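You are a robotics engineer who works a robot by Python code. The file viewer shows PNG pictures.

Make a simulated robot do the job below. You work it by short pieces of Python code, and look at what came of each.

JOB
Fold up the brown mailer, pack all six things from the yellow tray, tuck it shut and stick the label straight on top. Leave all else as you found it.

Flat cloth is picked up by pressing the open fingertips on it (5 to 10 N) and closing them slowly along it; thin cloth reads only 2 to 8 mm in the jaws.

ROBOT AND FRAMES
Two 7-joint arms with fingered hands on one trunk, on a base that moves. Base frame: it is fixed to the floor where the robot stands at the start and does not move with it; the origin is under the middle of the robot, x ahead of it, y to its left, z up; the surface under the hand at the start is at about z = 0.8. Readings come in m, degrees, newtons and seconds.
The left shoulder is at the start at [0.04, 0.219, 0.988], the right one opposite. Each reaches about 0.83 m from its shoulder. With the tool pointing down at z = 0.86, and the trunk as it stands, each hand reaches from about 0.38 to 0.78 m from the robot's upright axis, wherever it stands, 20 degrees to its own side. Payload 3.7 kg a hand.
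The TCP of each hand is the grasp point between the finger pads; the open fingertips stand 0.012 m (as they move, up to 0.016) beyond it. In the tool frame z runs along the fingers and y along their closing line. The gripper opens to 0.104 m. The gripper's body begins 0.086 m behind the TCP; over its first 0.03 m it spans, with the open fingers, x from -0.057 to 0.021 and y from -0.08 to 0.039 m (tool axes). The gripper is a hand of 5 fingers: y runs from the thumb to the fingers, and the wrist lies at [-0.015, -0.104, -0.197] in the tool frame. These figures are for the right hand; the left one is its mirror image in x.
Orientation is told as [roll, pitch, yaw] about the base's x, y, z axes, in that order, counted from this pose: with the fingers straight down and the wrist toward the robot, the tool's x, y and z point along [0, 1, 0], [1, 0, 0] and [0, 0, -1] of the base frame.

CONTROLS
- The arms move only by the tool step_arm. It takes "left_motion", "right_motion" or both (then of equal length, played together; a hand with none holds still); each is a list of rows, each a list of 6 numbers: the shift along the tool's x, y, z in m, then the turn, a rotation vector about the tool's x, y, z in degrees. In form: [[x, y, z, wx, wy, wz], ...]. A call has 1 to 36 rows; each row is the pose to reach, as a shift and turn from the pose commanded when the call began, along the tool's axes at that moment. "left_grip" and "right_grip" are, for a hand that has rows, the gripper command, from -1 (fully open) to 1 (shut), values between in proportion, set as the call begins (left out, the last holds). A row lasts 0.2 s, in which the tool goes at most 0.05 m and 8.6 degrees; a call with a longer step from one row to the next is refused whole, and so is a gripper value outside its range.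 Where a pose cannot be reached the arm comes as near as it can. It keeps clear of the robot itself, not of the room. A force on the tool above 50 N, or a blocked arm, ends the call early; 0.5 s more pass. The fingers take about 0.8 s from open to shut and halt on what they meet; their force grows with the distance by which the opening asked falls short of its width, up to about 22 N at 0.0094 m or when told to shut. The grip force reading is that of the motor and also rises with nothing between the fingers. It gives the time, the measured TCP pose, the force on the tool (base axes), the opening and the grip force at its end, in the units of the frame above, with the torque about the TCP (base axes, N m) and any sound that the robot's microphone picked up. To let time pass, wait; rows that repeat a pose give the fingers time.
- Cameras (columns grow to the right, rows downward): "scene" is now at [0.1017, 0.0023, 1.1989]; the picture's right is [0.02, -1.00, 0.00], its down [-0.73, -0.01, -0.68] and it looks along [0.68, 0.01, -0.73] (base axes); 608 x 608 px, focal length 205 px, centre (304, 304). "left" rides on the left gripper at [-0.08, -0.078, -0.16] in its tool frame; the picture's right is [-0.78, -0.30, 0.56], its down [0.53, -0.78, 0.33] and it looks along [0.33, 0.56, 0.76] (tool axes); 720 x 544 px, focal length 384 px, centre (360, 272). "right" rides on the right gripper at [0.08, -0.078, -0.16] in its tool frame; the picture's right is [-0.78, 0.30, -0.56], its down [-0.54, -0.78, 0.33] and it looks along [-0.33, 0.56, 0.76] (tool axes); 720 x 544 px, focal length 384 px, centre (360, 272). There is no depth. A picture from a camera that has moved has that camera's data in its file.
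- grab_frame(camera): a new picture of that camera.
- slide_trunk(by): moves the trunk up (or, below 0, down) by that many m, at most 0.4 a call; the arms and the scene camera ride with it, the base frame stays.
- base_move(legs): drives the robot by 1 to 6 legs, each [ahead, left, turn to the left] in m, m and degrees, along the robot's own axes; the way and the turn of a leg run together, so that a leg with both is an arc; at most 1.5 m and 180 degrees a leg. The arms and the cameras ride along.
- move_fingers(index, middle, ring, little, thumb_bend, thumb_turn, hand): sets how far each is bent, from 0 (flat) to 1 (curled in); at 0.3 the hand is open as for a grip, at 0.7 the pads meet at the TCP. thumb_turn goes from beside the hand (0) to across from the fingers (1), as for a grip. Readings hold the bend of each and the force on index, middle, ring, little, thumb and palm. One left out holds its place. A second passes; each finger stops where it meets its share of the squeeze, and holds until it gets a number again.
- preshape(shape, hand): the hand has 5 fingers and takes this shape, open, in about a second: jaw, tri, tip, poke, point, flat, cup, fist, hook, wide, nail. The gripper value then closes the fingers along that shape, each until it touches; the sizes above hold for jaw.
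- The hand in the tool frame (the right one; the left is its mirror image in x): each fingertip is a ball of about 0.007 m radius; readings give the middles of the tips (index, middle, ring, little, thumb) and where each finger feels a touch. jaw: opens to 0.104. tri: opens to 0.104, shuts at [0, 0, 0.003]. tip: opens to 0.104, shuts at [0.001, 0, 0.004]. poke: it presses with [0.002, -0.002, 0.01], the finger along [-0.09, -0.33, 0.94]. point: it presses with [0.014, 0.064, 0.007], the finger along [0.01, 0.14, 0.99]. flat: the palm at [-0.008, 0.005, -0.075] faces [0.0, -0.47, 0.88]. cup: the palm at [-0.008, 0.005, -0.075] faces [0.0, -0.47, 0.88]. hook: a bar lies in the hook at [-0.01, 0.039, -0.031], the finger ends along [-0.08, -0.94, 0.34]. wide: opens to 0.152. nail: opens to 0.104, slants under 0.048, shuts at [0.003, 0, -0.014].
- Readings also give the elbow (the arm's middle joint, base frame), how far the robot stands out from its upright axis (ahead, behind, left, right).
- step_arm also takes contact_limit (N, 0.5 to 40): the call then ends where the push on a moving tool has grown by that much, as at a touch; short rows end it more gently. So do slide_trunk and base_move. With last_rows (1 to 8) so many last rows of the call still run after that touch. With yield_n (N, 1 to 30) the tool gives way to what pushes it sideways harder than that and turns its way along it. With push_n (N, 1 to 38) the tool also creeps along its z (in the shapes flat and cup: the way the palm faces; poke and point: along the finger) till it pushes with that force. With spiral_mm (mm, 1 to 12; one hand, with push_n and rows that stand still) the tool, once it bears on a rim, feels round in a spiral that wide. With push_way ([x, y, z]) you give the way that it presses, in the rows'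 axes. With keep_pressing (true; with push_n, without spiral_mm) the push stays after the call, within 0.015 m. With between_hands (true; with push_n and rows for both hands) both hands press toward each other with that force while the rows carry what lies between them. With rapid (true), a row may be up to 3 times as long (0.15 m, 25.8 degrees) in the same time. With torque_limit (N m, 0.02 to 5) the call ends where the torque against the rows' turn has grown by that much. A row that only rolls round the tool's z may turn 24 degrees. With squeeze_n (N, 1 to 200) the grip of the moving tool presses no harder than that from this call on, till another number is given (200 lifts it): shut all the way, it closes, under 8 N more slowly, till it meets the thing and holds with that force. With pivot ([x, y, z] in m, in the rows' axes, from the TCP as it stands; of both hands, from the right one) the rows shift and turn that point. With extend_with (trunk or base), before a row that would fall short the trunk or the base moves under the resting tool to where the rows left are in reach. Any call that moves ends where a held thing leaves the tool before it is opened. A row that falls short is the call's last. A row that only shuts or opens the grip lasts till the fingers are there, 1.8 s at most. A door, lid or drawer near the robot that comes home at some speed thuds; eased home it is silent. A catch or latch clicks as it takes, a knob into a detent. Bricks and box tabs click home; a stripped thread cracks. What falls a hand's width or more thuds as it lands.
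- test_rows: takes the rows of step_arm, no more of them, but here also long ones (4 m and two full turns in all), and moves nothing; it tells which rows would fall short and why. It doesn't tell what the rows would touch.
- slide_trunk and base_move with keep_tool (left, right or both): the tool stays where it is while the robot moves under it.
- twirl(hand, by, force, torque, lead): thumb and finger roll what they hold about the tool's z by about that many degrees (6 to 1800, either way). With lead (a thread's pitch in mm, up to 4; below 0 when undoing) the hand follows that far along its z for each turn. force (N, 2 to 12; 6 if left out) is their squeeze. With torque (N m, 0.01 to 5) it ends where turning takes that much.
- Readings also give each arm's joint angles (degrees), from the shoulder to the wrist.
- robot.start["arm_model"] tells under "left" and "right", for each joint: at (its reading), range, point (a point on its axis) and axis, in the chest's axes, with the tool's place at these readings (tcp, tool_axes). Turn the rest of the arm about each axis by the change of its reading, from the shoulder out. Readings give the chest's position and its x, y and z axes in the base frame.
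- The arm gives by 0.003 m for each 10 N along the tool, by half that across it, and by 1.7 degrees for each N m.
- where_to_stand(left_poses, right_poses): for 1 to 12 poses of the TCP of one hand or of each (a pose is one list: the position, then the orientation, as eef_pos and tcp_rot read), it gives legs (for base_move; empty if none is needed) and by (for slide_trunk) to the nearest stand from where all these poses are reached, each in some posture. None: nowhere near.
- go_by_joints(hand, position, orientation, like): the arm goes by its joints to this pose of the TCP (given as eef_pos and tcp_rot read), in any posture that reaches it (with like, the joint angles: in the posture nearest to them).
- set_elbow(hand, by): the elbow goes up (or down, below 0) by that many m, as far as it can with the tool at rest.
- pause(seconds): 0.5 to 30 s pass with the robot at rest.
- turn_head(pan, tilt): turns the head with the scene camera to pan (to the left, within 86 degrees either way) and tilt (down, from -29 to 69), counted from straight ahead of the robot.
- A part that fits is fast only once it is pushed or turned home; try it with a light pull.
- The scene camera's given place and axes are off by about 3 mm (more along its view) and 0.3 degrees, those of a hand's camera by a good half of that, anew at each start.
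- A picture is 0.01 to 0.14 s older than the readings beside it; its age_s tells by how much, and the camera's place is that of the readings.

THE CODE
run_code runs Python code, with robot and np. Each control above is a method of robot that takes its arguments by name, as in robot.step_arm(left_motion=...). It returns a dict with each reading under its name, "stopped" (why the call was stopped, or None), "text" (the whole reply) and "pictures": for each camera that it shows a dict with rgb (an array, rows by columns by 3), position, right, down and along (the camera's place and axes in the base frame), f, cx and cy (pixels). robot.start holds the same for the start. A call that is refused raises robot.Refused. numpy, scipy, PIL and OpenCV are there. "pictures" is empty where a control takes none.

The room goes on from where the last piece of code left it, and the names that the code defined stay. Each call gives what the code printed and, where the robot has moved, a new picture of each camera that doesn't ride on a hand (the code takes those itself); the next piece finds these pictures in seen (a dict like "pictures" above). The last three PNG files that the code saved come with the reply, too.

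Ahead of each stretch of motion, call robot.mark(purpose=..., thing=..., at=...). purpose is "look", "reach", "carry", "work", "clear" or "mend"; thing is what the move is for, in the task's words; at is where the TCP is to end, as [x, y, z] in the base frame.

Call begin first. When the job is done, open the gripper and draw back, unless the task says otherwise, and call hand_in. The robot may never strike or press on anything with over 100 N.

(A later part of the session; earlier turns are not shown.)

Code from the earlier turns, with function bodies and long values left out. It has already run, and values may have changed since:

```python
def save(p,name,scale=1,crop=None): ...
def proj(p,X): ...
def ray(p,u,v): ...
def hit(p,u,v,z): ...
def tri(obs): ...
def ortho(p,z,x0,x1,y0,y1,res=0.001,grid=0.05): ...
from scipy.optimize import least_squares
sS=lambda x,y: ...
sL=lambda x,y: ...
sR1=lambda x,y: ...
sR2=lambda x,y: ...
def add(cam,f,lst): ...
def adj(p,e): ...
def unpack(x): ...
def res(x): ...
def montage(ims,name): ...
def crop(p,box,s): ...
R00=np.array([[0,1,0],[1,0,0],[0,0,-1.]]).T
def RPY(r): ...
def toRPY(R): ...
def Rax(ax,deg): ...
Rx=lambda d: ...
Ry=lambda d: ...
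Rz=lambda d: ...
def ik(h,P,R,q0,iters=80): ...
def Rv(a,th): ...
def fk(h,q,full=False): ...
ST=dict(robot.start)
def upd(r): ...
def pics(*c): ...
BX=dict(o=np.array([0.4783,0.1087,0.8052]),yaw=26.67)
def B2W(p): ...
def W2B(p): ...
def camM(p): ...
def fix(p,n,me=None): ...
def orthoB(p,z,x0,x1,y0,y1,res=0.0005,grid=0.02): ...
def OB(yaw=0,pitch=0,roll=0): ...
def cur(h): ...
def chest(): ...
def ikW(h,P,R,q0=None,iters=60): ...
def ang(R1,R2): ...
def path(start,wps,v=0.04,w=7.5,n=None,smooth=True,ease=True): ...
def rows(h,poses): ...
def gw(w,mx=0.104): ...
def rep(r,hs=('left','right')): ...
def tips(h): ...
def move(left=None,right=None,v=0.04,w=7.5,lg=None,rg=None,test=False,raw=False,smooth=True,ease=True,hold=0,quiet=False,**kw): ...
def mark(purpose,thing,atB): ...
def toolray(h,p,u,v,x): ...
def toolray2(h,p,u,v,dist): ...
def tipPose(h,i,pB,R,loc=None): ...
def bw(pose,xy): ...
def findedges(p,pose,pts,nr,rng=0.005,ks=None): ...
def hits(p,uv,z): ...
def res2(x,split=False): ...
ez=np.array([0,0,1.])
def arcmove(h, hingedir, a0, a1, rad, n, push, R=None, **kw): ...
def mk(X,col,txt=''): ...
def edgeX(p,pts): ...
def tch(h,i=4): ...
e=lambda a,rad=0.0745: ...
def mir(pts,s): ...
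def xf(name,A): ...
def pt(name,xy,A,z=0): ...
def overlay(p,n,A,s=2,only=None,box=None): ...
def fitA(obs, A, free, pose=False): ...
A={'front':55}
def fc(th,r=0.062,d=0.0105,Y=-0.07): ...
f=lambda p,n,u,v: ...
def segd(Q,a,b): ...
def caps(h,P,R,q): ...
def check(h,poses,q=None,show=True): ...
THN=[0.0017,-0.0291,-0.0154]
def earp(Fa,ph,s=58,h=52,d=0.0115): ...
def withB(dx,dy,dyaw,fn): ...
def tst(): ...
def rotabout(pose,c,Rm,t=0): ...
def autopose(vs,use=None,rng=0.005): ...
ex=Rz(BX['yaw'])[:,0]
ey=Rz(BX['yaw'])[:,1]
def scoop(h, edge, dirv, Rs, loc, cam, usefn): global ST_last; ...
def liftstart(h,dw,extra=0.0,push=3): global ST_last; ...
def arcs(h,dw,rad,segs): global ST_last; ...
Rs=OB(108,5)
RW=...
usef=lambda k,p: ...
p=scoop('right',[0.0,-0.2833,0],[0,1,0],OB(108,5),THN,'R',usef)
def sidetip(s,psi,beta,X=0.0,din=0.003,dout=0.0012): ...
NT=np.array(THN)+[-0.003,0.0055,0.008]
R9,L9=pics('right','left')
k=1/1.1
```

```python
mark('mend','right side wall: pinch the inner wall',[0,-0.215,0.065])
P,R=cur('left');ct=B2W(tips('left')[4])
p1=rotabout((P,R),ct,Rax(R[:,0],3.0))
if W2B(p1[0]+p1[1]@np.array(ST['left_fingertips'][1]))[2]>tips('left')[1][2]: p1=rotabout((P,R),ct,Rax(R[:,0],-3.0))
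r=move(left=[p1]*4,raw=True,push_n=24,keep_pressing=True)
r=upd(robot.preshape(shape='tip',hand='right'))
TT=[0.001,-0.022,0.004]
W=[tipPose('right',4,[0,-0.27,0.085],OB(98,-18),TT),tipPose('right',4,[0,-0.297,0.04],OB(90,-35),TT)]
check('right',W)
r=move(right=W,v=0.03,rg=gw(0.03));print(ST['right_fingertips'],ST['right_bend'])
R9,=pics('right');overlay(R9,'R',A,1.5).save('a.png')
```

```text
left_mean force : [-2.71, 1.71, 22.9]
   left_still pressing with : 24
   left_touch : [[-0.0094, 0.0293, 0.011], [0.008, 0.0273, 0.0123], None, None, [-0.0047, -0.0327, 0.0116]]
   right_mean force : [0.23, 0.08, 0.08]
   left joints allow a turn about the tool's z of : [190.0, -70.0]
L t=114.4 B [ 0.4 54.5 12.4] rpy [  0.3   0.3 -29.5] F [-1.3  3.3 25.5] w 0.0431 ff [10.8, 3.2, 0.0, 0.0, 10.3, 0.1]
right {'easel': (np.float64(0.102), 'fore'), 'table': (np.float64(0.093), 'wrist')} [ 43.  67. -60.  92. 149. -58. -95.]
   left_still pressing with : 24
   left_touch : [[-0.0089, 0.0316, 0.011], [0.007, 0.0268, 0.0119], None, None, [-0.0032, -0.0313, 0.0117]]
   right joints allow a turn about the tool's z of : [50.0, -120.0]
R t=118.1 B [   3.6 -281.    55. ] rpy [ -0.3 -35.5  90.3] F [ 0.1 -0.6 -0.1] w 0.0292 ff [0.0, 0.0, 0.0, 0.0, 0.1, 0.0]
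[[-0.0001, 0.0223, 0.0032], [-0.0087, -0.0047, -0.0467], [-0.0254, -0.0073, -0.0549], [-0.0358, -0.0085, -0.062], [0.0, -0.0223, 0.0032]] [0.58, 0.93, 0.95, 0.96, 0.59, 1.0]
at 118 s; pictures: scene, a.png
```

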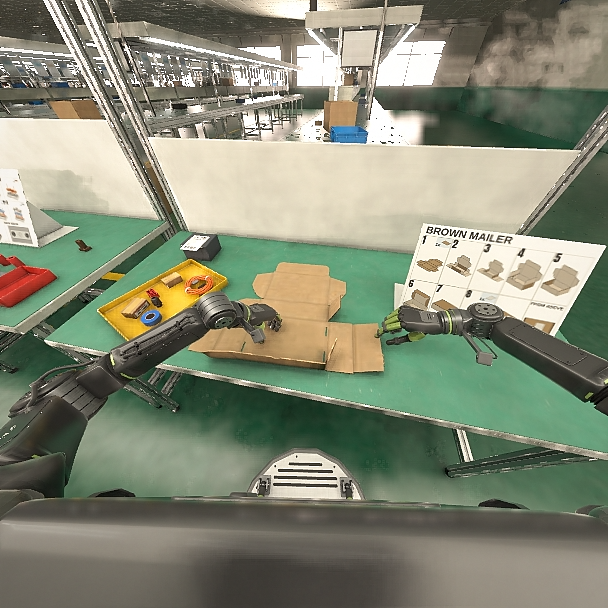

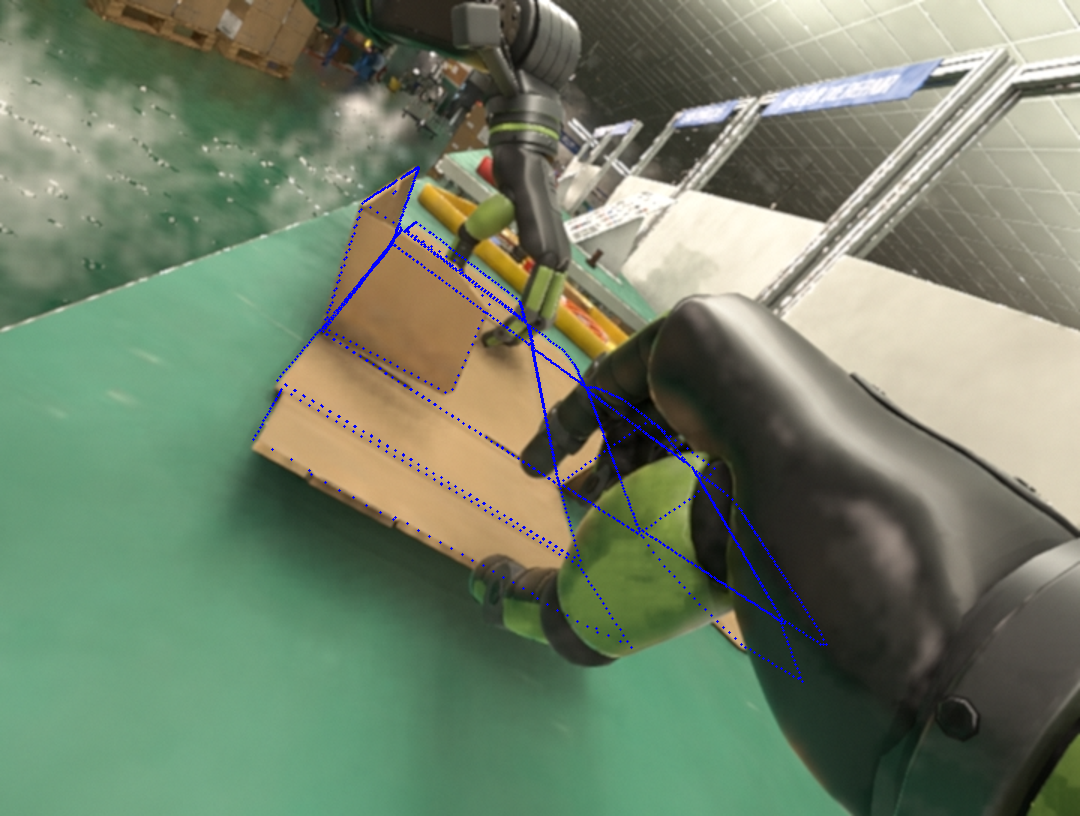

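```python
TT=list(ST['right_fingertips'][4])
W=[tipPose('right',4,[0,-0.293,0.014],OB(90,-46),TT)]+[tipPose('right',4,sidetip(-1,a,b,0,di,0.0085),OB(90,pi),TT) for a,b,di,pi in[(2,11,4,-48),(4,26,7,-43),(6,44,11,-34),(9,62,15,-22)]]
print([np.round(sidetip(-1,a,b,0,di,0.0085)*1000) for a,b,di in[(2,11,4),(9,62,15)]])
check('right',W)
ST_last=r=move(right=W,v=0.012,w=5);print(tch('right'),np.round(tips('right')*1000,1))
if ST['right_finger forces'][4]>0.25:
    ST_last=r=upd(robot.move_fingers(index=0.85,hand='right'));rep(r,['right']);print(np.round(tips('right')*1000,1),ST['right_bend'])
R9,=pics('right');A.update(outR=9,rollR=31,inR=31);overlay(R9,'R',A,1.5).save('a.png')
```

```text
[array([   0., 3614., -889.]), array([     0.,   4643., -14102.])]
right {'easel': (np.float64(0.07), 'fore'), 'table': (np.float64(-14.031), 'wrist'), 'ik': np.float64(14.48)} [  24.  -20. -125.    5.   75.   14.  -32.]
Traceback (most recent call last):
  File "code57", line 6, in <module>
    ST_last=r=move(right=W,v=0.012,w=5);print(tch('right'),np.round(tips('right')*1000,1))
              ~~~~^^^^^^^^^^^^^^^^^^^^^
  File "code12", line 56, in move
    r=upd(robot.step_arm(**a,**kw))
          ~~~~~~~~~~~~~~^^^^^^^^^^
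Refused: the rows must be a list of 1 to 36 entries
at 118 s; pictures: none, as the robot has not moved
```

```python
_move0=move
def move(left=None,right=None,**kw):
    for h,x in(('left',left),('right',right)):
        if x is None:continue
        for p,_ in x: assert 0.785<p[2]<1.35 and np.linalg.norm(p-cur(h)[0])<0.7,(h,p)
    return _move0(left,right,**kw)
W=[tipPose('right',4,[0,-0.293,0.014],OB(90,-46),TT)]+[tipPose('right',4,sidetip(-1,a,b,0,di/1000,0.0085),OB(90,pi),TT) for a,b,di,pi in[(2,11,4,-48),(4,26,7,-43),(6,44,11,-34),(9,62,15,-22)]]
print([np.round(sidetip(-1,a,b,0,di/1000,0.0085)*1000) for a,b,di in[(2,11,4),(9,62,15)]])
check('right',W)
ST_last=r=move(right=W,v=0.012,w=5);print(tch('right'),np.round(tips('right')*1000,1))
if ST['right_finger forces'][4]>0.25:
    ST_last=r=upd(robot.move_fingers(index=0.85,hand='right'));rep(r,['right']);print(np.round(tips('right')*1000,1),ST['right_bend'])
R9,=pics('right');A.update(outR=9,rollR=31,inR=31);overlay(R9,'R',A,1.5).save('a.png')
```

```text
[array([   0., -280.,    9.]), array([   0., -235.,   67.])]
right {'easel': (np.float64(0.066), 'fore'), 'table': (np.float64(0.031), 'fore')} [ 60.  62. -72. 103. 127. -48. -67.]
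   left_still pressing with : 24
   left_touch : [[-0.0102, 0.0323, 0.0112], [0.0067, 0.0262, 0.0117], None, None, [-0.003, -0.0312, 0.0113]]
   right_touch : [None, None, None, None, [0.0004, -0.0166, 0.002]]
   right joints allow a turn about the tool's z of : [30.0, -150.0]
R t=120.8 B [   1.5 -216.9   79.4] rpy [ -0.1 -21.6  89.9] F [-0.1 -2.  -0.3] w 0.0295 ff [0.0, 0.0, 0.1, 0.0, 1.5, 0.1]
[ 0.3  8.  -1.2] [[   1.7 -195.    84.6]
 [  10.1 -238.5  121.1]
 [  26.8 -243.9  127.8]
 [  37.2 -247.7  134. ]
 [   1.4 -238.6   67.4]]
   left_mean force : [0.8, 0.15, 23.74]
   left_still pressing with : 24
   left_touch : [[-0.01, 0.032, 0.0117], [0.006, 0.0267, 0.0124], None, None, [-0.0029, -0.0326, 0.0106]]
   right_mean force : [-0.05, -1.74, -0.12]
   right_touch : [[0.0051, -0.0157, -0.0084], None, None, None, [-0.001, -0.0163, 0.0019]]
R t=122.1 B [   1.6 -215.6   78.5] rpy [ -0.1 -21.7  89.9] F [-0.9 -1.3 -0.4] w 0.004 ff [1.0, 0.0, 0.0, 0.1, 2.2, 0.0]
[[  -3.1 -228.9   84.1]
 [  10.2 -237.3  120.2]
 [  26.8 -242.8  126.9]
 [  37.2 -246.5  133. ]
 [   1.4 -237.3   66.4]] [0.78, 0.93, 0.95, 0.96, 0.58, 1.0]
at 122 s; pictures: scene, a.png
```

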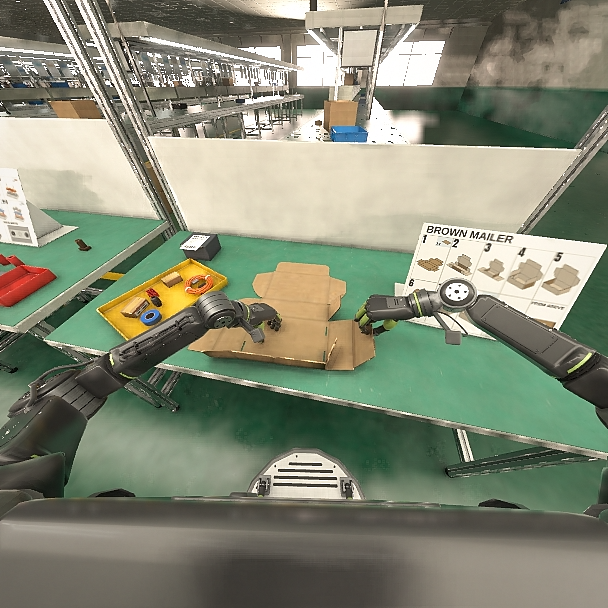

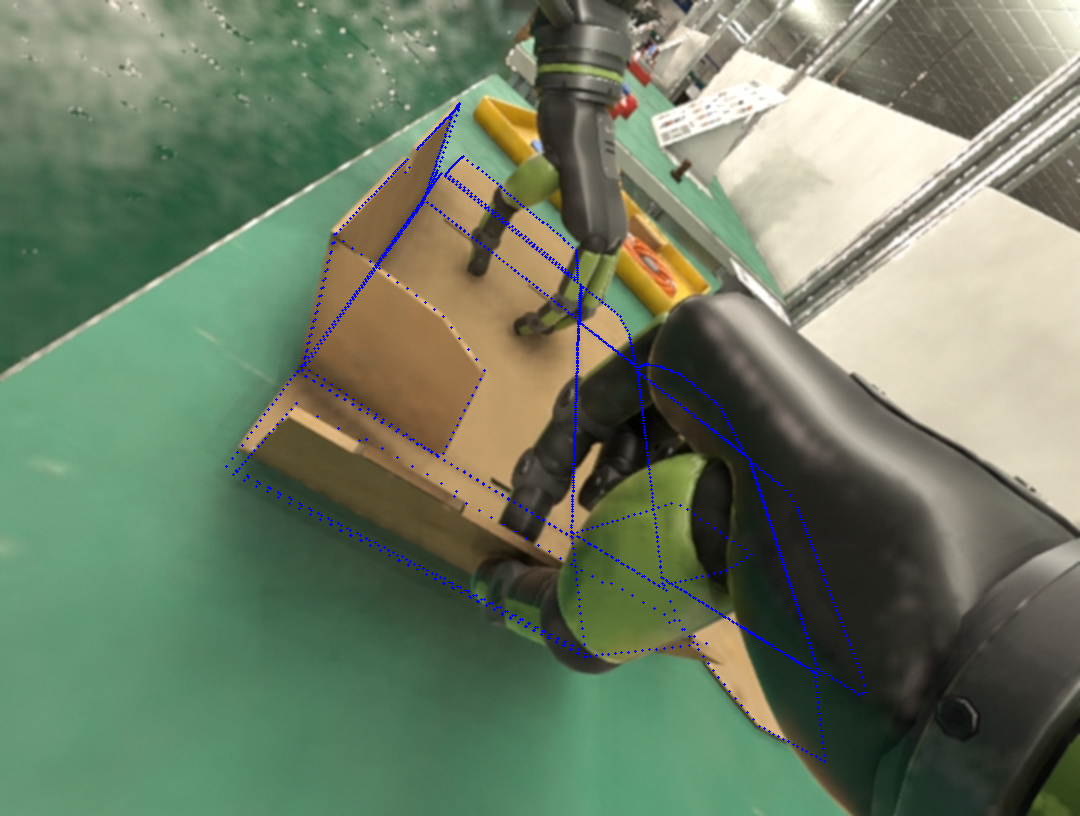

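```python
r=upd(robot.move_fingers(index=0.68,hand='right'));print(ST['right_fingertips'][0],ST['right_bend'])
ST_last=r=upd(robot.move_fingers(thumb_bend=0.85,hand='right'));rep(r,['right']);print(ST['right_fingertips'],ST['right_bend'])
R9,=pics('right');A.update(outR=12,rollR=35,inR=35);overlay(R9,'R',A,1.5).save('a.png')
```

```text
[0.0067, 0.0046, 0.0003] [0.72, 0.93, 0.95, 0.96, 0.58, 1.0]
   left_mean force : [0.61, 0.16, 23.72]
   left_still pressing with : 24
   left_touch : [[-0.0105, 0.0326, 0.0126], [0.0071, 0.0262, 0.0124], None, None, [-0.0027, -0.0319, 0.0106]]
   right_mean force : [0.62, -1.94, 0.23]
   right_touch : [None, None, None, None, [-0.0007, -0.011, 0.0039]]
R t=124.4 B [   1.7 -216.    78.7] rpy [ -0.2 -21.5  89.8] F [-0.9 -1.3  0.9] w 0.0116 ff [0.0, 0.0, 0.0, 0.1, 2.0, 0.1]
[[0.0087, 0.0083, 0.0034], [-0.0087, -0.0047, -0.0467], [-0.0254, -0.0073, -0.0549], [-0.0358, -0.0085, -0.062], [-0.0004, -0.0182, 0.0053]] [0.7, 0.93, 0.95, 0.96, 0.68, 1.0]
at 124 s; pictures: scene, a.png
```

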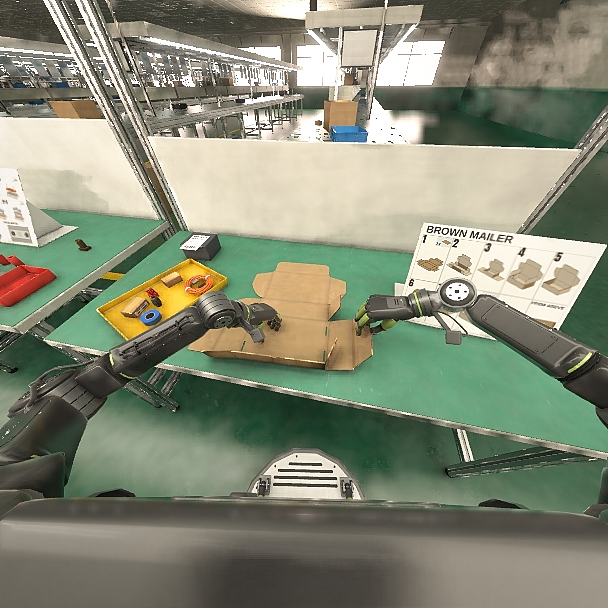

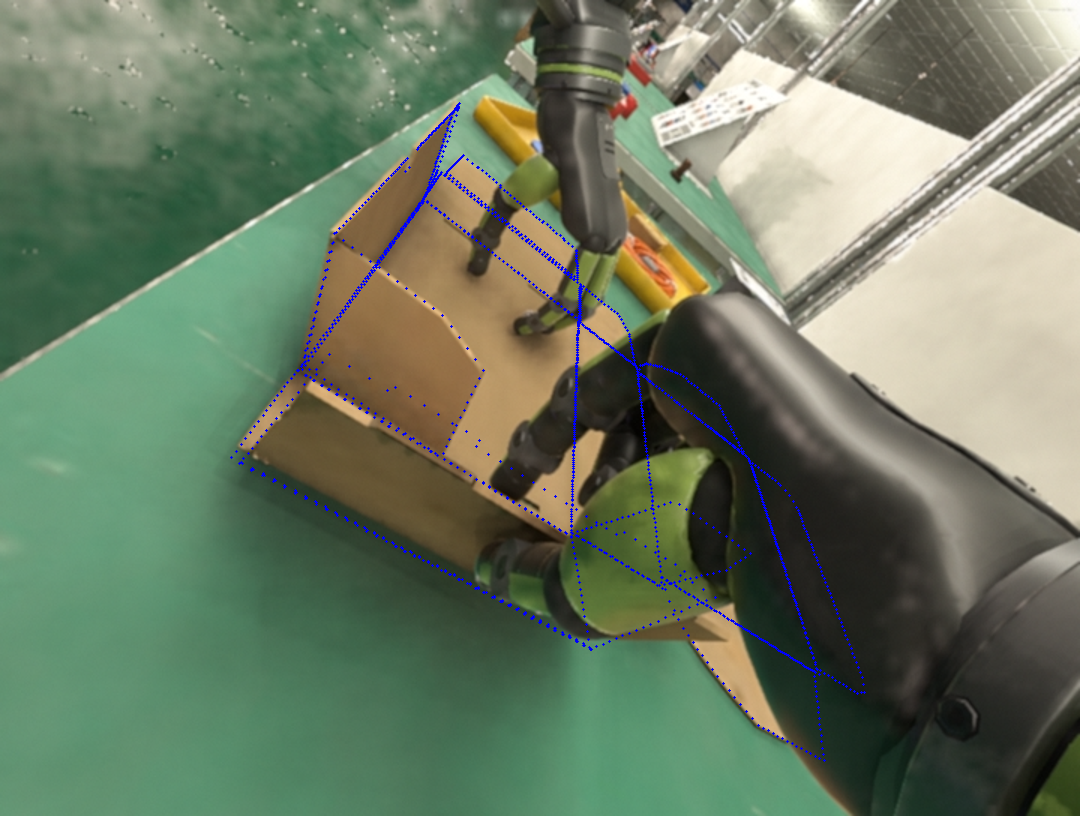

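```python
ST_last=r=upd(robot.step_arm(right_motion=[[0,0,0,0,0,0]],right_grip=1));rep(r,['right']);print(ST['right_fingertips'],ST['right_bend'],ST['right_gripper_force'])
R9,=pics('right');overlay(R9,'R',A,1.5).save('a.png')
```

```text
left_mean force : [0.33, 0.15, 24.02]
   left_still pressing with : 24
   left_touch : [[-0.0105, 0.032, 0.0125], [0.0067, 0.0261, 0.0119], None, None, [-0.003, -0.0321, 0.0111]]
   right_mean force : [0.73, -2.29, 0.33]
   right_touch : [[0.0026, -0.0011, 0.0029], None, None, None, [0.0003, -0.0031, 0.0033]]
   right joints allow a turn about the tool's z of : [30.0, -150.0]
R t=125.3 B [   2.  -215.9   78.5] rpy [ -0.2 -21.5  89.8] F [ 0.4 -1.6 -1.4] w 0.0022 ff [14.3, 0.0, 0.0, 0.1, 16.1, 0.1]
[[0.002, 0.0036, 0.003], [-0.0093, -0.0042, -0.0499], [-0.0248, -0.0077, -0.0571], [-0.0365, -0.0078, -0.0631], [-0.0003, -0.0095, 0.0036]] [0.71, 0.95, 0.96, 0.98, 0.68, 1.0] 21.9
at 125 s; pictures: scene, a.png
```

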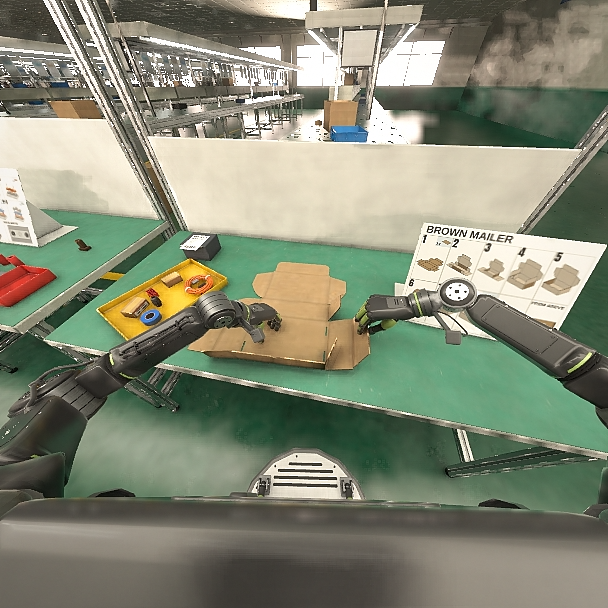

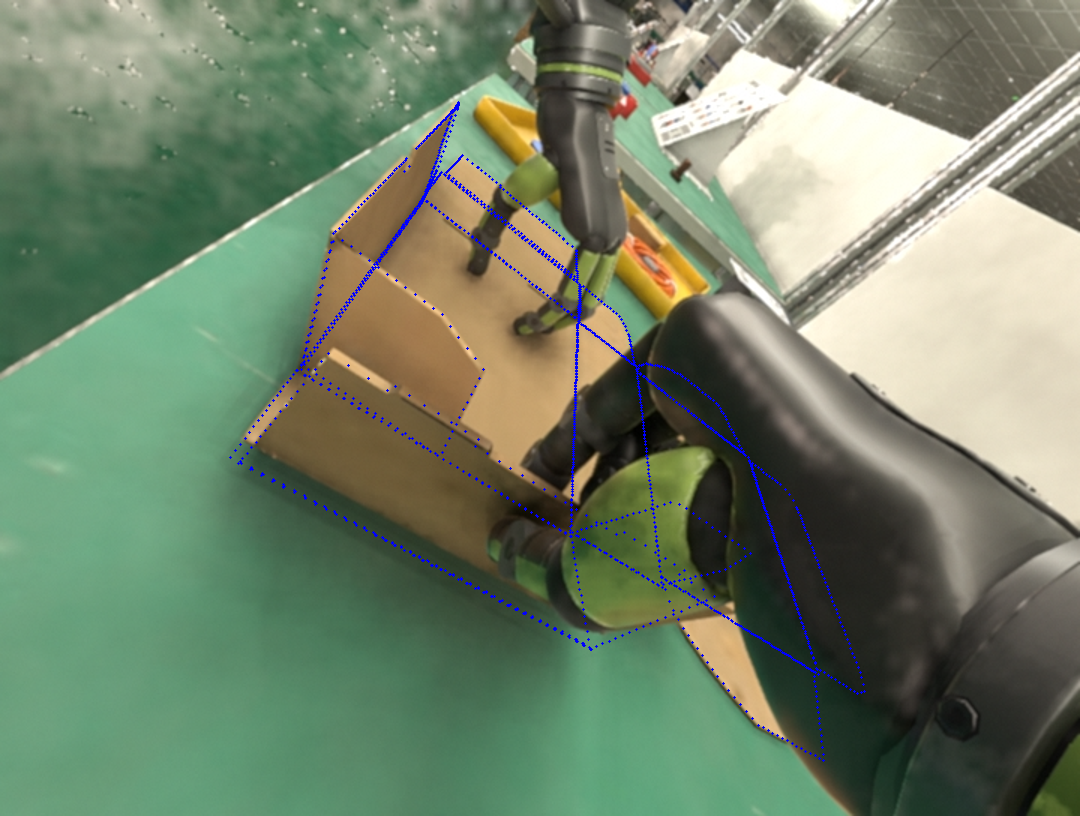

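```python
def sideA(s,psi,beta): 
    n='L' if s>0 else 'R';return {'out'+n:psi,'roll'+n:beta/2,'in'+n:beta/2}
def fitside(s,obs,x0):
    n='L' if s>0 else 'R'
    f=lambda x:np.concatenate([proj(fix(p,c),B2W(pt(k+n,(q[0],q[1]*s),sideA(s,*x),-0.0012)))-[u,v] for p,c,k,q,u,v in obs])
    r=least_squares(f,x0);A.update(sideA(s,*np.round(r.x,1)));print('psi,beta',np.round(r.x,1),np.round(r.fun,1));return r.x
ps_,be_=fitside(-1,[(R9,'R','out',(-85.5,204),249/1.5,441/1.5),(R9,'R','in',(-78.5,283.5),331/1.5,356/1.5)],[15,60])
PG=np.array([0.001,-0.003,0.0033]);P,R=cur('right');g=W2B(P+R@PG)
Rm,t=xf('inR',A);loc=Rm.T@(g-t);print(g*1000,loc*1000)
def gp(psi,beta): Rm,t=xf('inR',sideA(-1,psi,beta));return Rm@loc+t
W=[tipPose('right',4,gp(a,b),OB(90,pi),PG) for a,b,pi in[(32,58,-14),(52,52,-2),(75,46,12),(97,40,24)]]
print([np.round(W2B(w[0])*1000) for w in W]);check('right',W);move(right=W,v=0.018,w=5,test=True)
mark('work','right side wall: fold up',W2B(W[-1][0]))
ST_last=r=move(right=W,v=0.018,w=5)
R9,L9=pics('right','left');A.update(sideA(-1,97,40));montage([overlay(L9,'L',A,1.1),overlay(R9,'R',A,1.1)],'a.png')
```

```text
psi,beta [20.3 52.3] [-3.4 -2.3 -1.9 -1.3]
[   1.0116142  -217.45832537   74.32688929] [   1.0116142  -257.27035535   -0.45920399]
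[array([   2., -193.,   95.]), array([   2., -162.,  113.]), array([   2., -119.,  121.]), array([  2., -78., 113.])]
right {'easel': (np.float64(0.169), 'fore'), 'table': (np.float64(0.166), 'wrist')} [ 84.  17. -80.  89.  86. -85. -12.]
11 rows: every row is in reach
right fingertips at the last pose, as now bent (base frame): [[0.396, 0.062, 0.911], [0.402, 0.08, 0.963], [0.417, 0.085, 0.97], [0.427, 0.091, 0.977], [0.402, 0.052, 0.916]]
   left_still pressing with : 24
   left_touch : [[-0.0093, 0.032, 0.0123], [0.0082, 0.0256, 0.0121], None, None, [-0.0026, -0.0323, 0.0111]]
   right_touch : [[0.0015, 0.0013, 0.0024], None, None, None, [-0.0002, -0.0029, 0.0041]]
   right joints allow a turn about the tool's z of : [140.0, -80.0]
R t=128.0 B [  1.  -79.2 113.7] rpy [ 0.3 24.1 90. ] F [ 0.5 -1.2  2.4] w 0.0017 ff [20.8, 0.0, 0.0, 0.1, 24.1, 0.0]
at 128 s; pictures: scene, a.png
```

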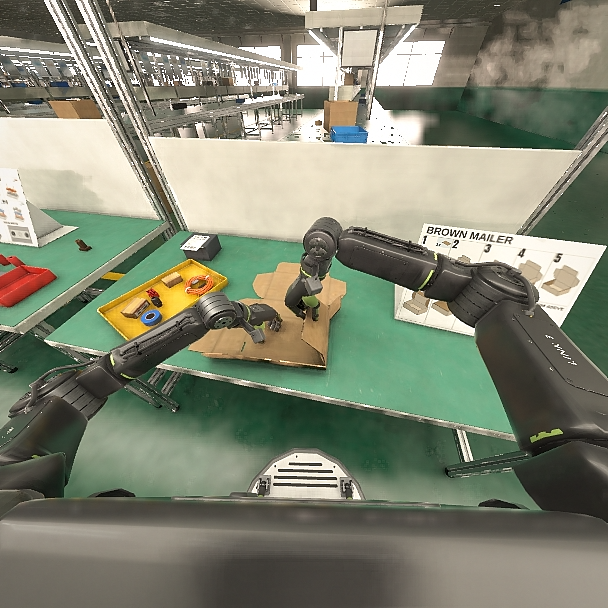

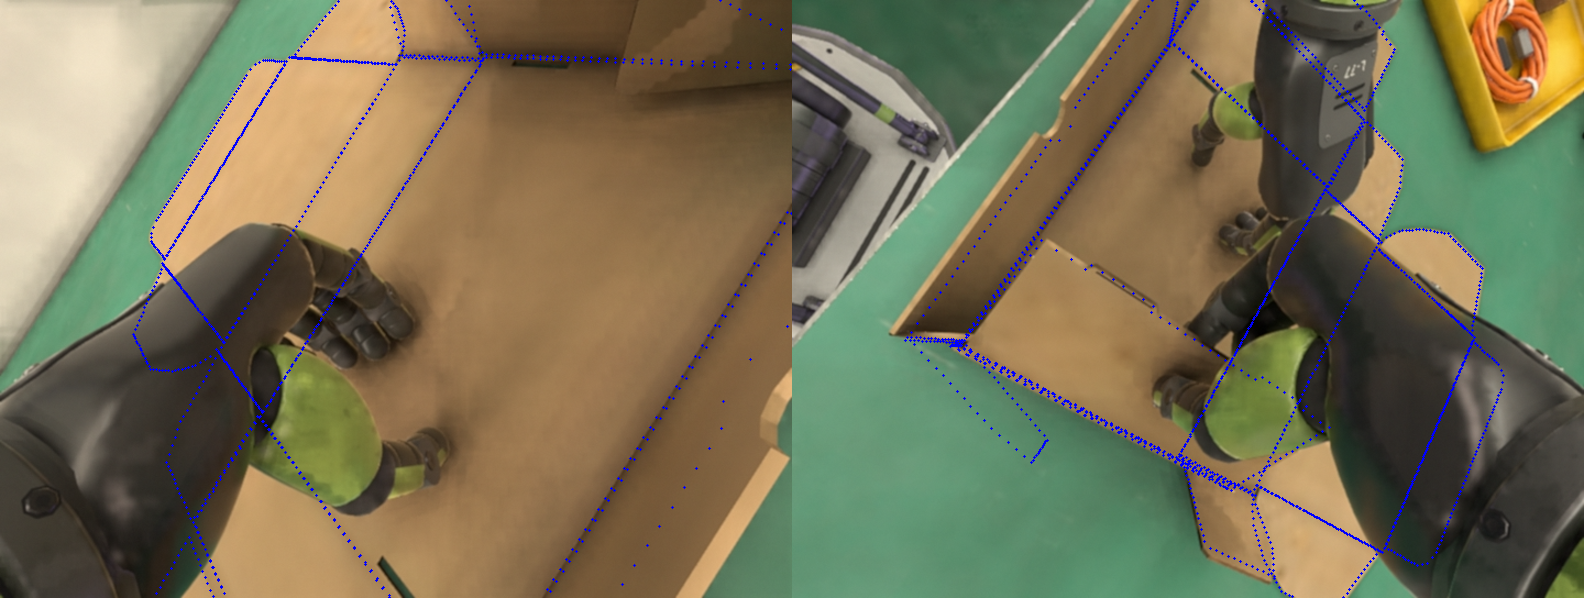

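```python
W=[tipPose('right',4,gp(a,b),OB(90,pi),PG) for a,b,pi in[(78,35,12),(60,29,-2)]]
mark('clear','right side wall',W2B(W[-1][0]))
r=move(right=W,v=0.02,w=6,quiet=True)
P,R=cur('right')
W=[(P+ez*0.004,R),(P+ez*0.03+ex*0.015,R),(B2W([0.10,-0.18,0.135]),OB(90,-20)),(B2W([0.132,-0.178,0.092]),OB(90,-28))]
mark('reach','right back ear: pinch it',W2B(W[-1][0]))
ps=path(cur('right'),W,0.028);check('right',ps)
r=move(right=[cur('right')]+ps,raw=True,rg=gw(0.04))
R9,L9=pics('right','left');A.update(sideA(-1,52,28));A.update(beR=60,feR=88,front=68);montage([overlay(L9,'L',A,1.1),overlay(R9,'R',A,1.1)],'a.png');save(R9,'b.png',1.5)
```

```text
right {'easel': (np.float64(0.032), 'fore'), 'table': (np.float64(0.142), 'wrist')} [ 59.  36. -53.  65. 121. -68. -74.]
   left_still pressing with : 24
   left_touch : [[-0.0099, 0.0309, 0.0122], [0.0074, 0.0266, 0.0123], None, None, [-0.0033, -0.0316, 0.0109]]
   right joints allow a turn about the tool's z of : [50.0, -60.0]
R t=133.0 B [ 132.4 -177.4   88.8] rpy [  0.2 -27.8  90.2] F [-0.9 -0.3  0.3] w 0.0402 ff [0.0, 0.1, 0.1, 0.1, 0.0, 0.1]
at 133 s; pictures: scene, a.png, b.png
```

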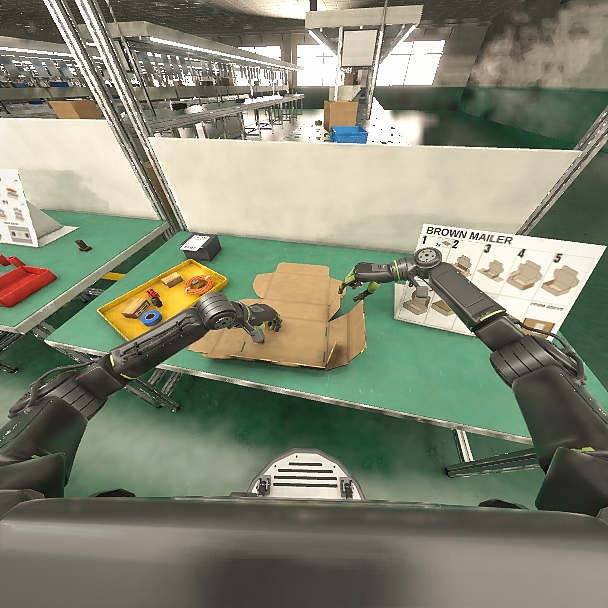

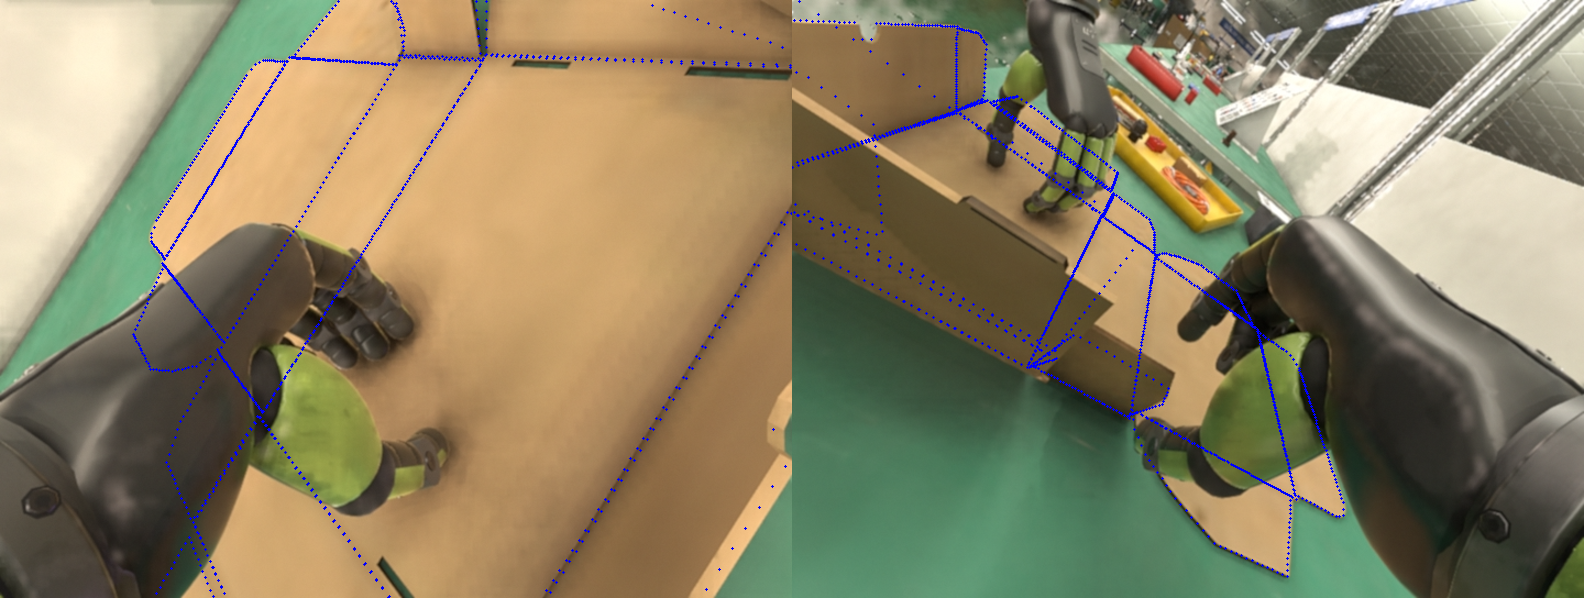

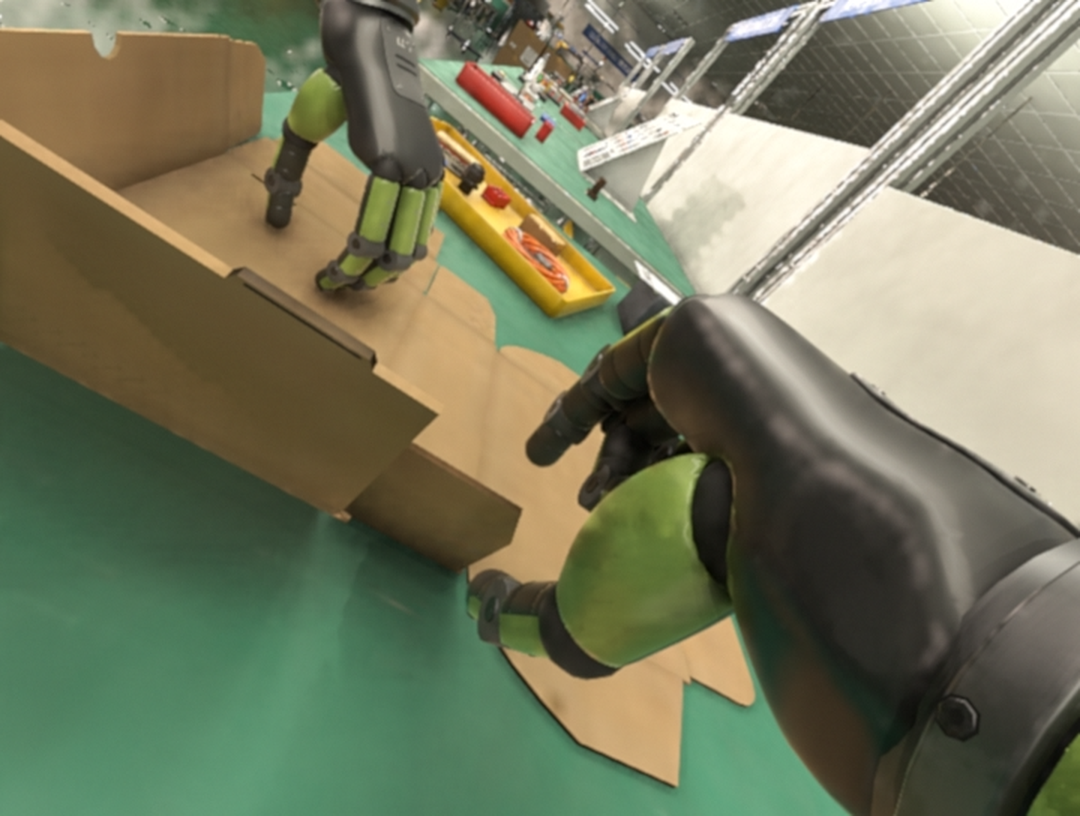

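```python
fitside(-1,[(R9,'R','out',(85.5,204),349/1.5,518/1.5),(R9,'R','in',(78.5,283.5),438/1.5,414/1.5)],[45,28])
fitA([(R9,'R','beR',(142,-205),521/1.5,510/1.5),(R9,'R','beR',(153.5,-180),513/1.5,541/1.5),(R9,'R','front',(-159.5,11),118/1.5,33/1.5)],A,['beR','front'])
S9=seen['scene'];montage([overlay(S9,'S',A,5,box=(270,260,390,390)),overlay(R9,'R',A,1.2)],'a.png')
```

```text
psi,beta [45.7 21.1] [-2.7 -2.2 -3.3 -1.6]
fit {'front': np.float64(69.0), 'feR': 88, 'feL': np.float64(-4.1), 'beR': np.float64(66.0), 'outR': np.float64(45.7), 'rollR': np.float64(10.55), 'inR': np.float64(10.55)} {'o': array([0.37201652, 0.1343083 , 0.803     ]), 'yaw': np.float64(19.593383376606795)} res [-0.3  0.3 -2.3 -1.4 -0.   0. ]
at 133 s; pictures: a.png
```

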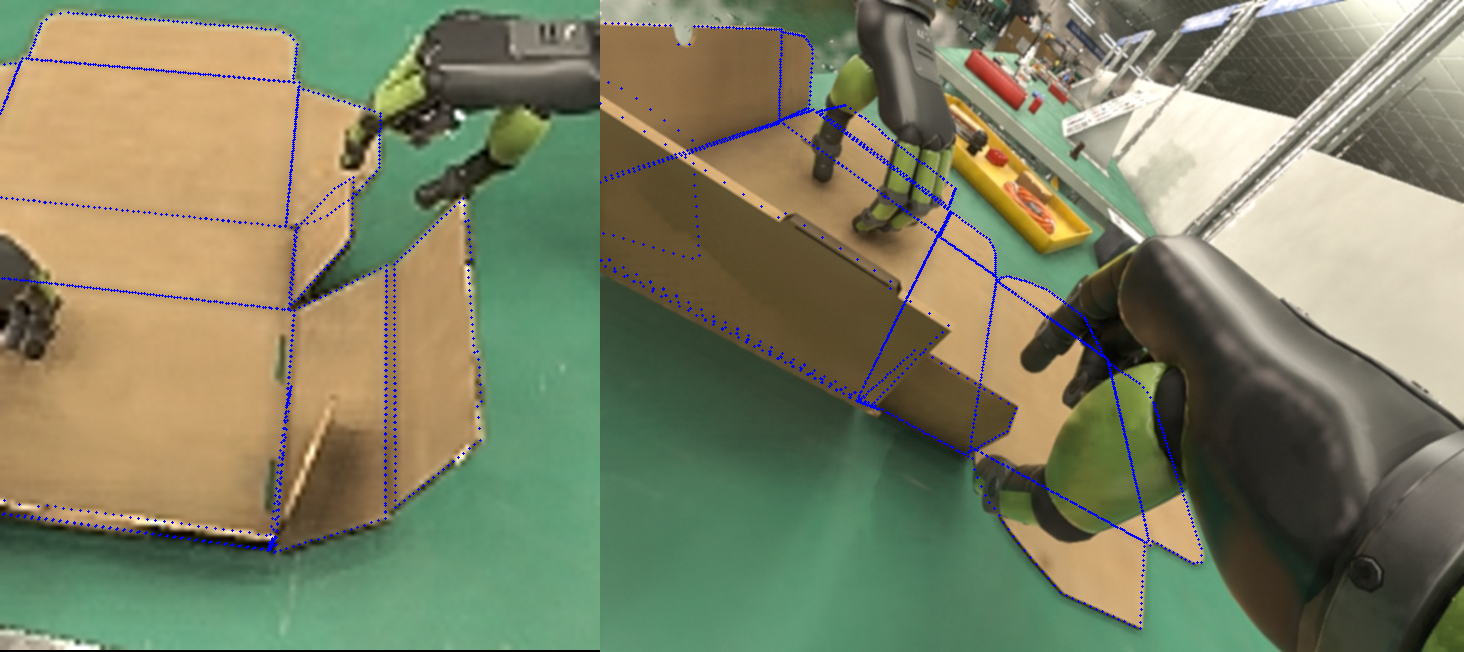

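```python
A['feR']=70
PG=np.array([0.0005,0.0,0.0033])
def ep(Bk,ph): return pt('beR',(132,-183),dict(back=Bk,beR=ph),-0.0012)
def OR(yaw,pitch,tilt): # tilt: about the blank's Y, wrist toward the robot
    return Rz(BX['yaw'])@Ry(-tilt)@Rz(yaw)@Ry(pitch)@R00
print(Rz(-BX['yaw'])@OR(90,0,20)[:,2])
W=[tipPose('right',4,ep(0,66),OB(90,-24),PG)]
mark('reach','right back ear: pinch it',W2B(W[-1][0]))
r=move(right=W,v=0.015,quiet=True)
ST_last=r=upd(robot.step_arm(right_motion=[[0,0,0,0,0,0]],right_grip=1));rep(r,['right']);print(ST['right_fingertips'])
R9,=pics('right');overlay(R9,'R',A,1.2).save('a.png')
W=[tipPose('right',4,ep(b,ph),OR(90,pi,ti),PG) for b,ph,pi,ti in[(3,78,-12,1),(14,88,-2,4),(35,90,0,11),(60,90,0,19),(87,90,0,27)]]
print([np.round(W2B(w[0])*1000) for w in W]);check('right',W);move(right=W,v=0.012,w=4,test=True)
```

```text
[ 3.42020143e-01 -6.24552459e-19 -9.39692621e-01]
   left_mean force : [0.81, -0.49, 23.0]
   left_still pressing with : 24
   left_touch : [[-0.0102, 0.0324, 0.0122], [0.0077, 0.0261, 0.0121], None, None, [-0.0037, -0.0313, 0.0104]]
   right_mean force : [-0.14, 0.14, 0.11]
   right_touch : [[0.0026, -0.001, 0.0033], None, None, None, [0.0, -0.0037, 0.0014]]
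   right joints allow a turn about the tool's z of : [40.0, -50.0]
R t=136.7 B [ 132.3 -151.3   56.5] rpy [ -0.  -24.2  89.9] F [1.2 0.9 0. ] w 0.0 ff [16.2, 0.1, 0.0, 0.1, 15.7, 0.0]
[[0.0032, 0.0029, 0.0039], [-0.0087, -0.0047, -0.05], [-0.0248, -0.0071, -0.0573], [-0.036, -0.0084, -0.0639], [-0.0004, -0.0095, 0.0024]]
[array([ 129., -138.,   61.]), array([ 117., -127.,   70.]), array([  90., -125.,   77.]), array([  58., -125.,   72.]), array([  28., -125.,   52.])]
right {'easel': (np.float64(0.073), 'fore'), 'table': (np.float64(0.115), 'palm')} [ 66.  44. -81. 116.  54. -49. -15.]
15 rows: every row is in reach
right fingertips at the last pose, as now bent (base frame): [[0.44, 0.029, 0.849], [0.427, 0.017, 0.902], [0.439, 0.018, 0.917], [0.446, 0.019, 0.927], [0.445, 0.018, 0.851]]
at 137 s; pictures: scene, a.png
```

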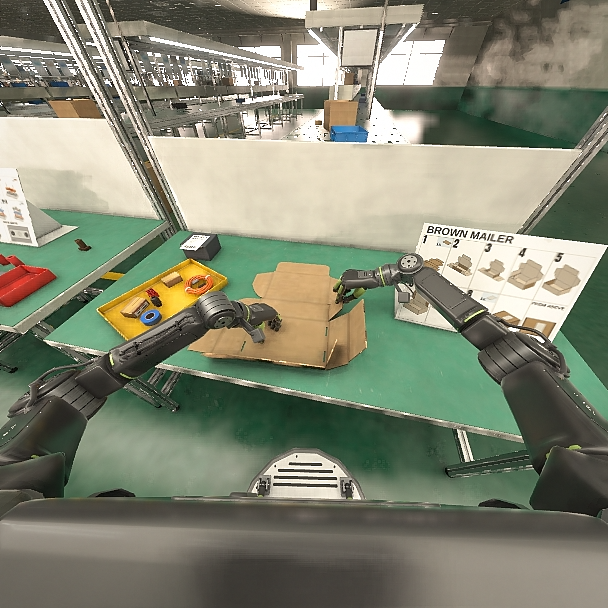

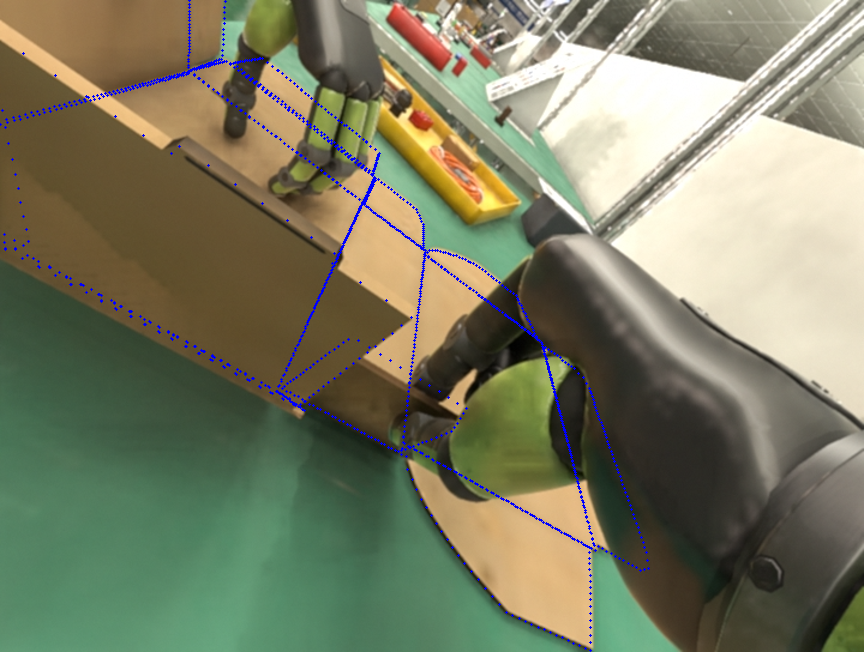

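```python
PG=np.array([0.0014,-0.0033,0.003]);P,R=cur('right');g=W2B(P+R@PG)
ph0=np.degrees(np.arctan2(g[2]+0.0012,-g[1]-0.125));Rm,t=xf('beR',dict(beR=ph0));loc=Rm.T@(g-t);print(ph0,loc*1000)
def ep(Bk,ph): Rm,t=xf('beR',dict(back=Bk,beR=ph));return Rm@loc+t
W=[tipPose('right',4,ep(b,ph),OR(90,pi,ti),PG) for b,ph,pi,ti in[(3,77,-13,1),(14,88,-3,4),(30,91,0,9),(50,92,0,16)]]
mark('work','back wall: fold up',[0.028,-0.124,0.052])
ST_last=r=move(right=W,v=0.012,w=4)
R9,L9=pics('right','left');A.update(back=50,beR=92);montage([overlay(L9,'L',A,1.1),overlay(R9,'R',A,1.1)],'a.png')
```

```text
62.327786906029274 [ 130.89176274 -185.5349436    -1.2       ]
   left_still pressing with : 24
   left_touch : [[-0.01, 0.0312, 0.0124], [0.0081, 0.0261, 0.0124], None, None, [-0.0027, -0.0322, 0.0103]]
   right_touch : [[0.0023, -0.0015, 0.0044], None, None, None, [-0.0005, -0.0036, 0.0016]]
   right joints allow a turn about the tool's z of : [110.0, -160.0]
R t=139.5 B [  71.7 -119.1   75.2] rpy [-16.6   0.2  89.6] F [ 6.4 -1.3 -0.8] w 0.0 ff [19.2, 0.0, 0.1, 0.0, 20.0, 0.0]
at 140 s; pictures: scene, a.png
```

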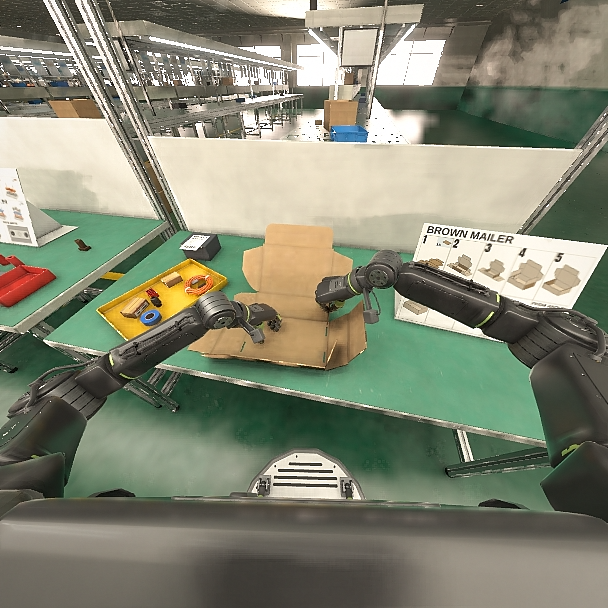

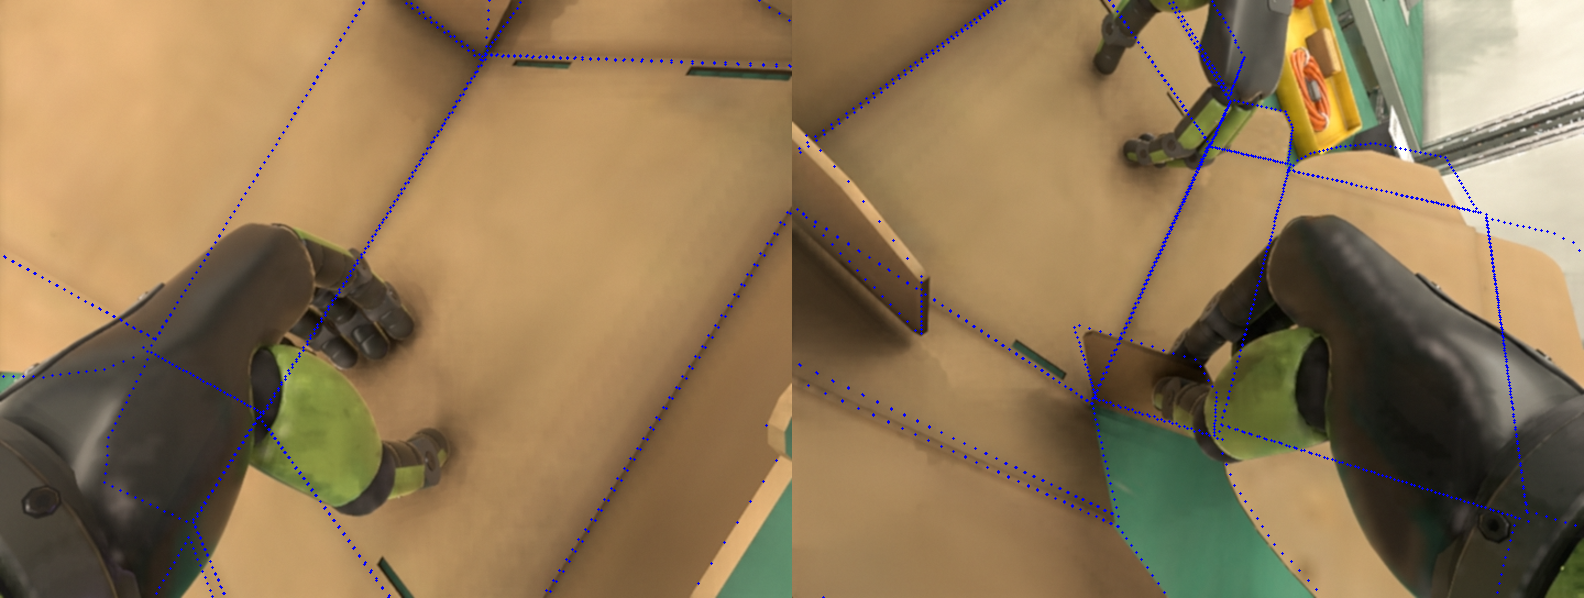

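```python
W=[tipPose('right',4,ep(b,ph),OR(90,pi,ti),PG) for b,ph,pi,ti in[(68,92,0,22),(89,92,0,28)]]
ST_last=r=move(right=W,v=0.012,w=4)
P,R=cur('right')
ST_last=r=move(right=[(P-ez*0.001*k,R) for k in(1,2,2,2,2)],raw=True,push_n=9,push_way=[float(x) for x in R.T@(-ez)],keep_pressing=True)
R9,L9=pics('right','left');A.update(back=90,beR=92);montage([overlay(L9,'L',A,1.1),overlay(R9,'R',A,1.1)],'a.png')
```

```text
left_still pressing with : 24
   left_touch : [[-0.0096, 0.0308, 0.0116], [0.007, 0.0265, 0.0117], None, None, [-0.0031, -0.0317, 0.0113]]
   right_touch : [[0.0026, -0.0011, 0.0035], None, None, None, [-0.0005, -0.0035, 0.0018]]
   right joints allow a turn about the tool's z of : [140.0, -220.0]
R t=141.2 B [  25.5 -119.9   51.3] rpy [-28.   -0.2  89.9] F [ 8.5  0.  -0.8] w 0.0 ff [19.0, 0.0, 0.1, 0.0, 20.0, 0.0]
   left_mean force : [1.34, -0.3, 22.54]
   left_still pressing with : 24
   left_touch : [[-0.0104, 0.032, 0.0128], [0.0066, 0.0259, 0.0116], None, None, [-0.0028, -0.0313, 0.011]]
   right_mean force : [2.34, -0.64, 5.5]
   right_still pressing with : 9
   right_touch : [[0.0021, -0.0005, 0.0041], None, None, None, [0.0, -0.0041, 0.0024]]
   right joints allow a turn about the tool's z of : [150.0, -220.0]
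R t=142.6 B [  22.4 -120.    44. ] rpy [-28.2  -0.5  90.2] F [ 2.7 -0.8  6.8] w 0.0 ff [20.1, 0.0, 0.1, 0.0, 21.3, 0.0]
at 143 s; pictures: scene, a.png
```

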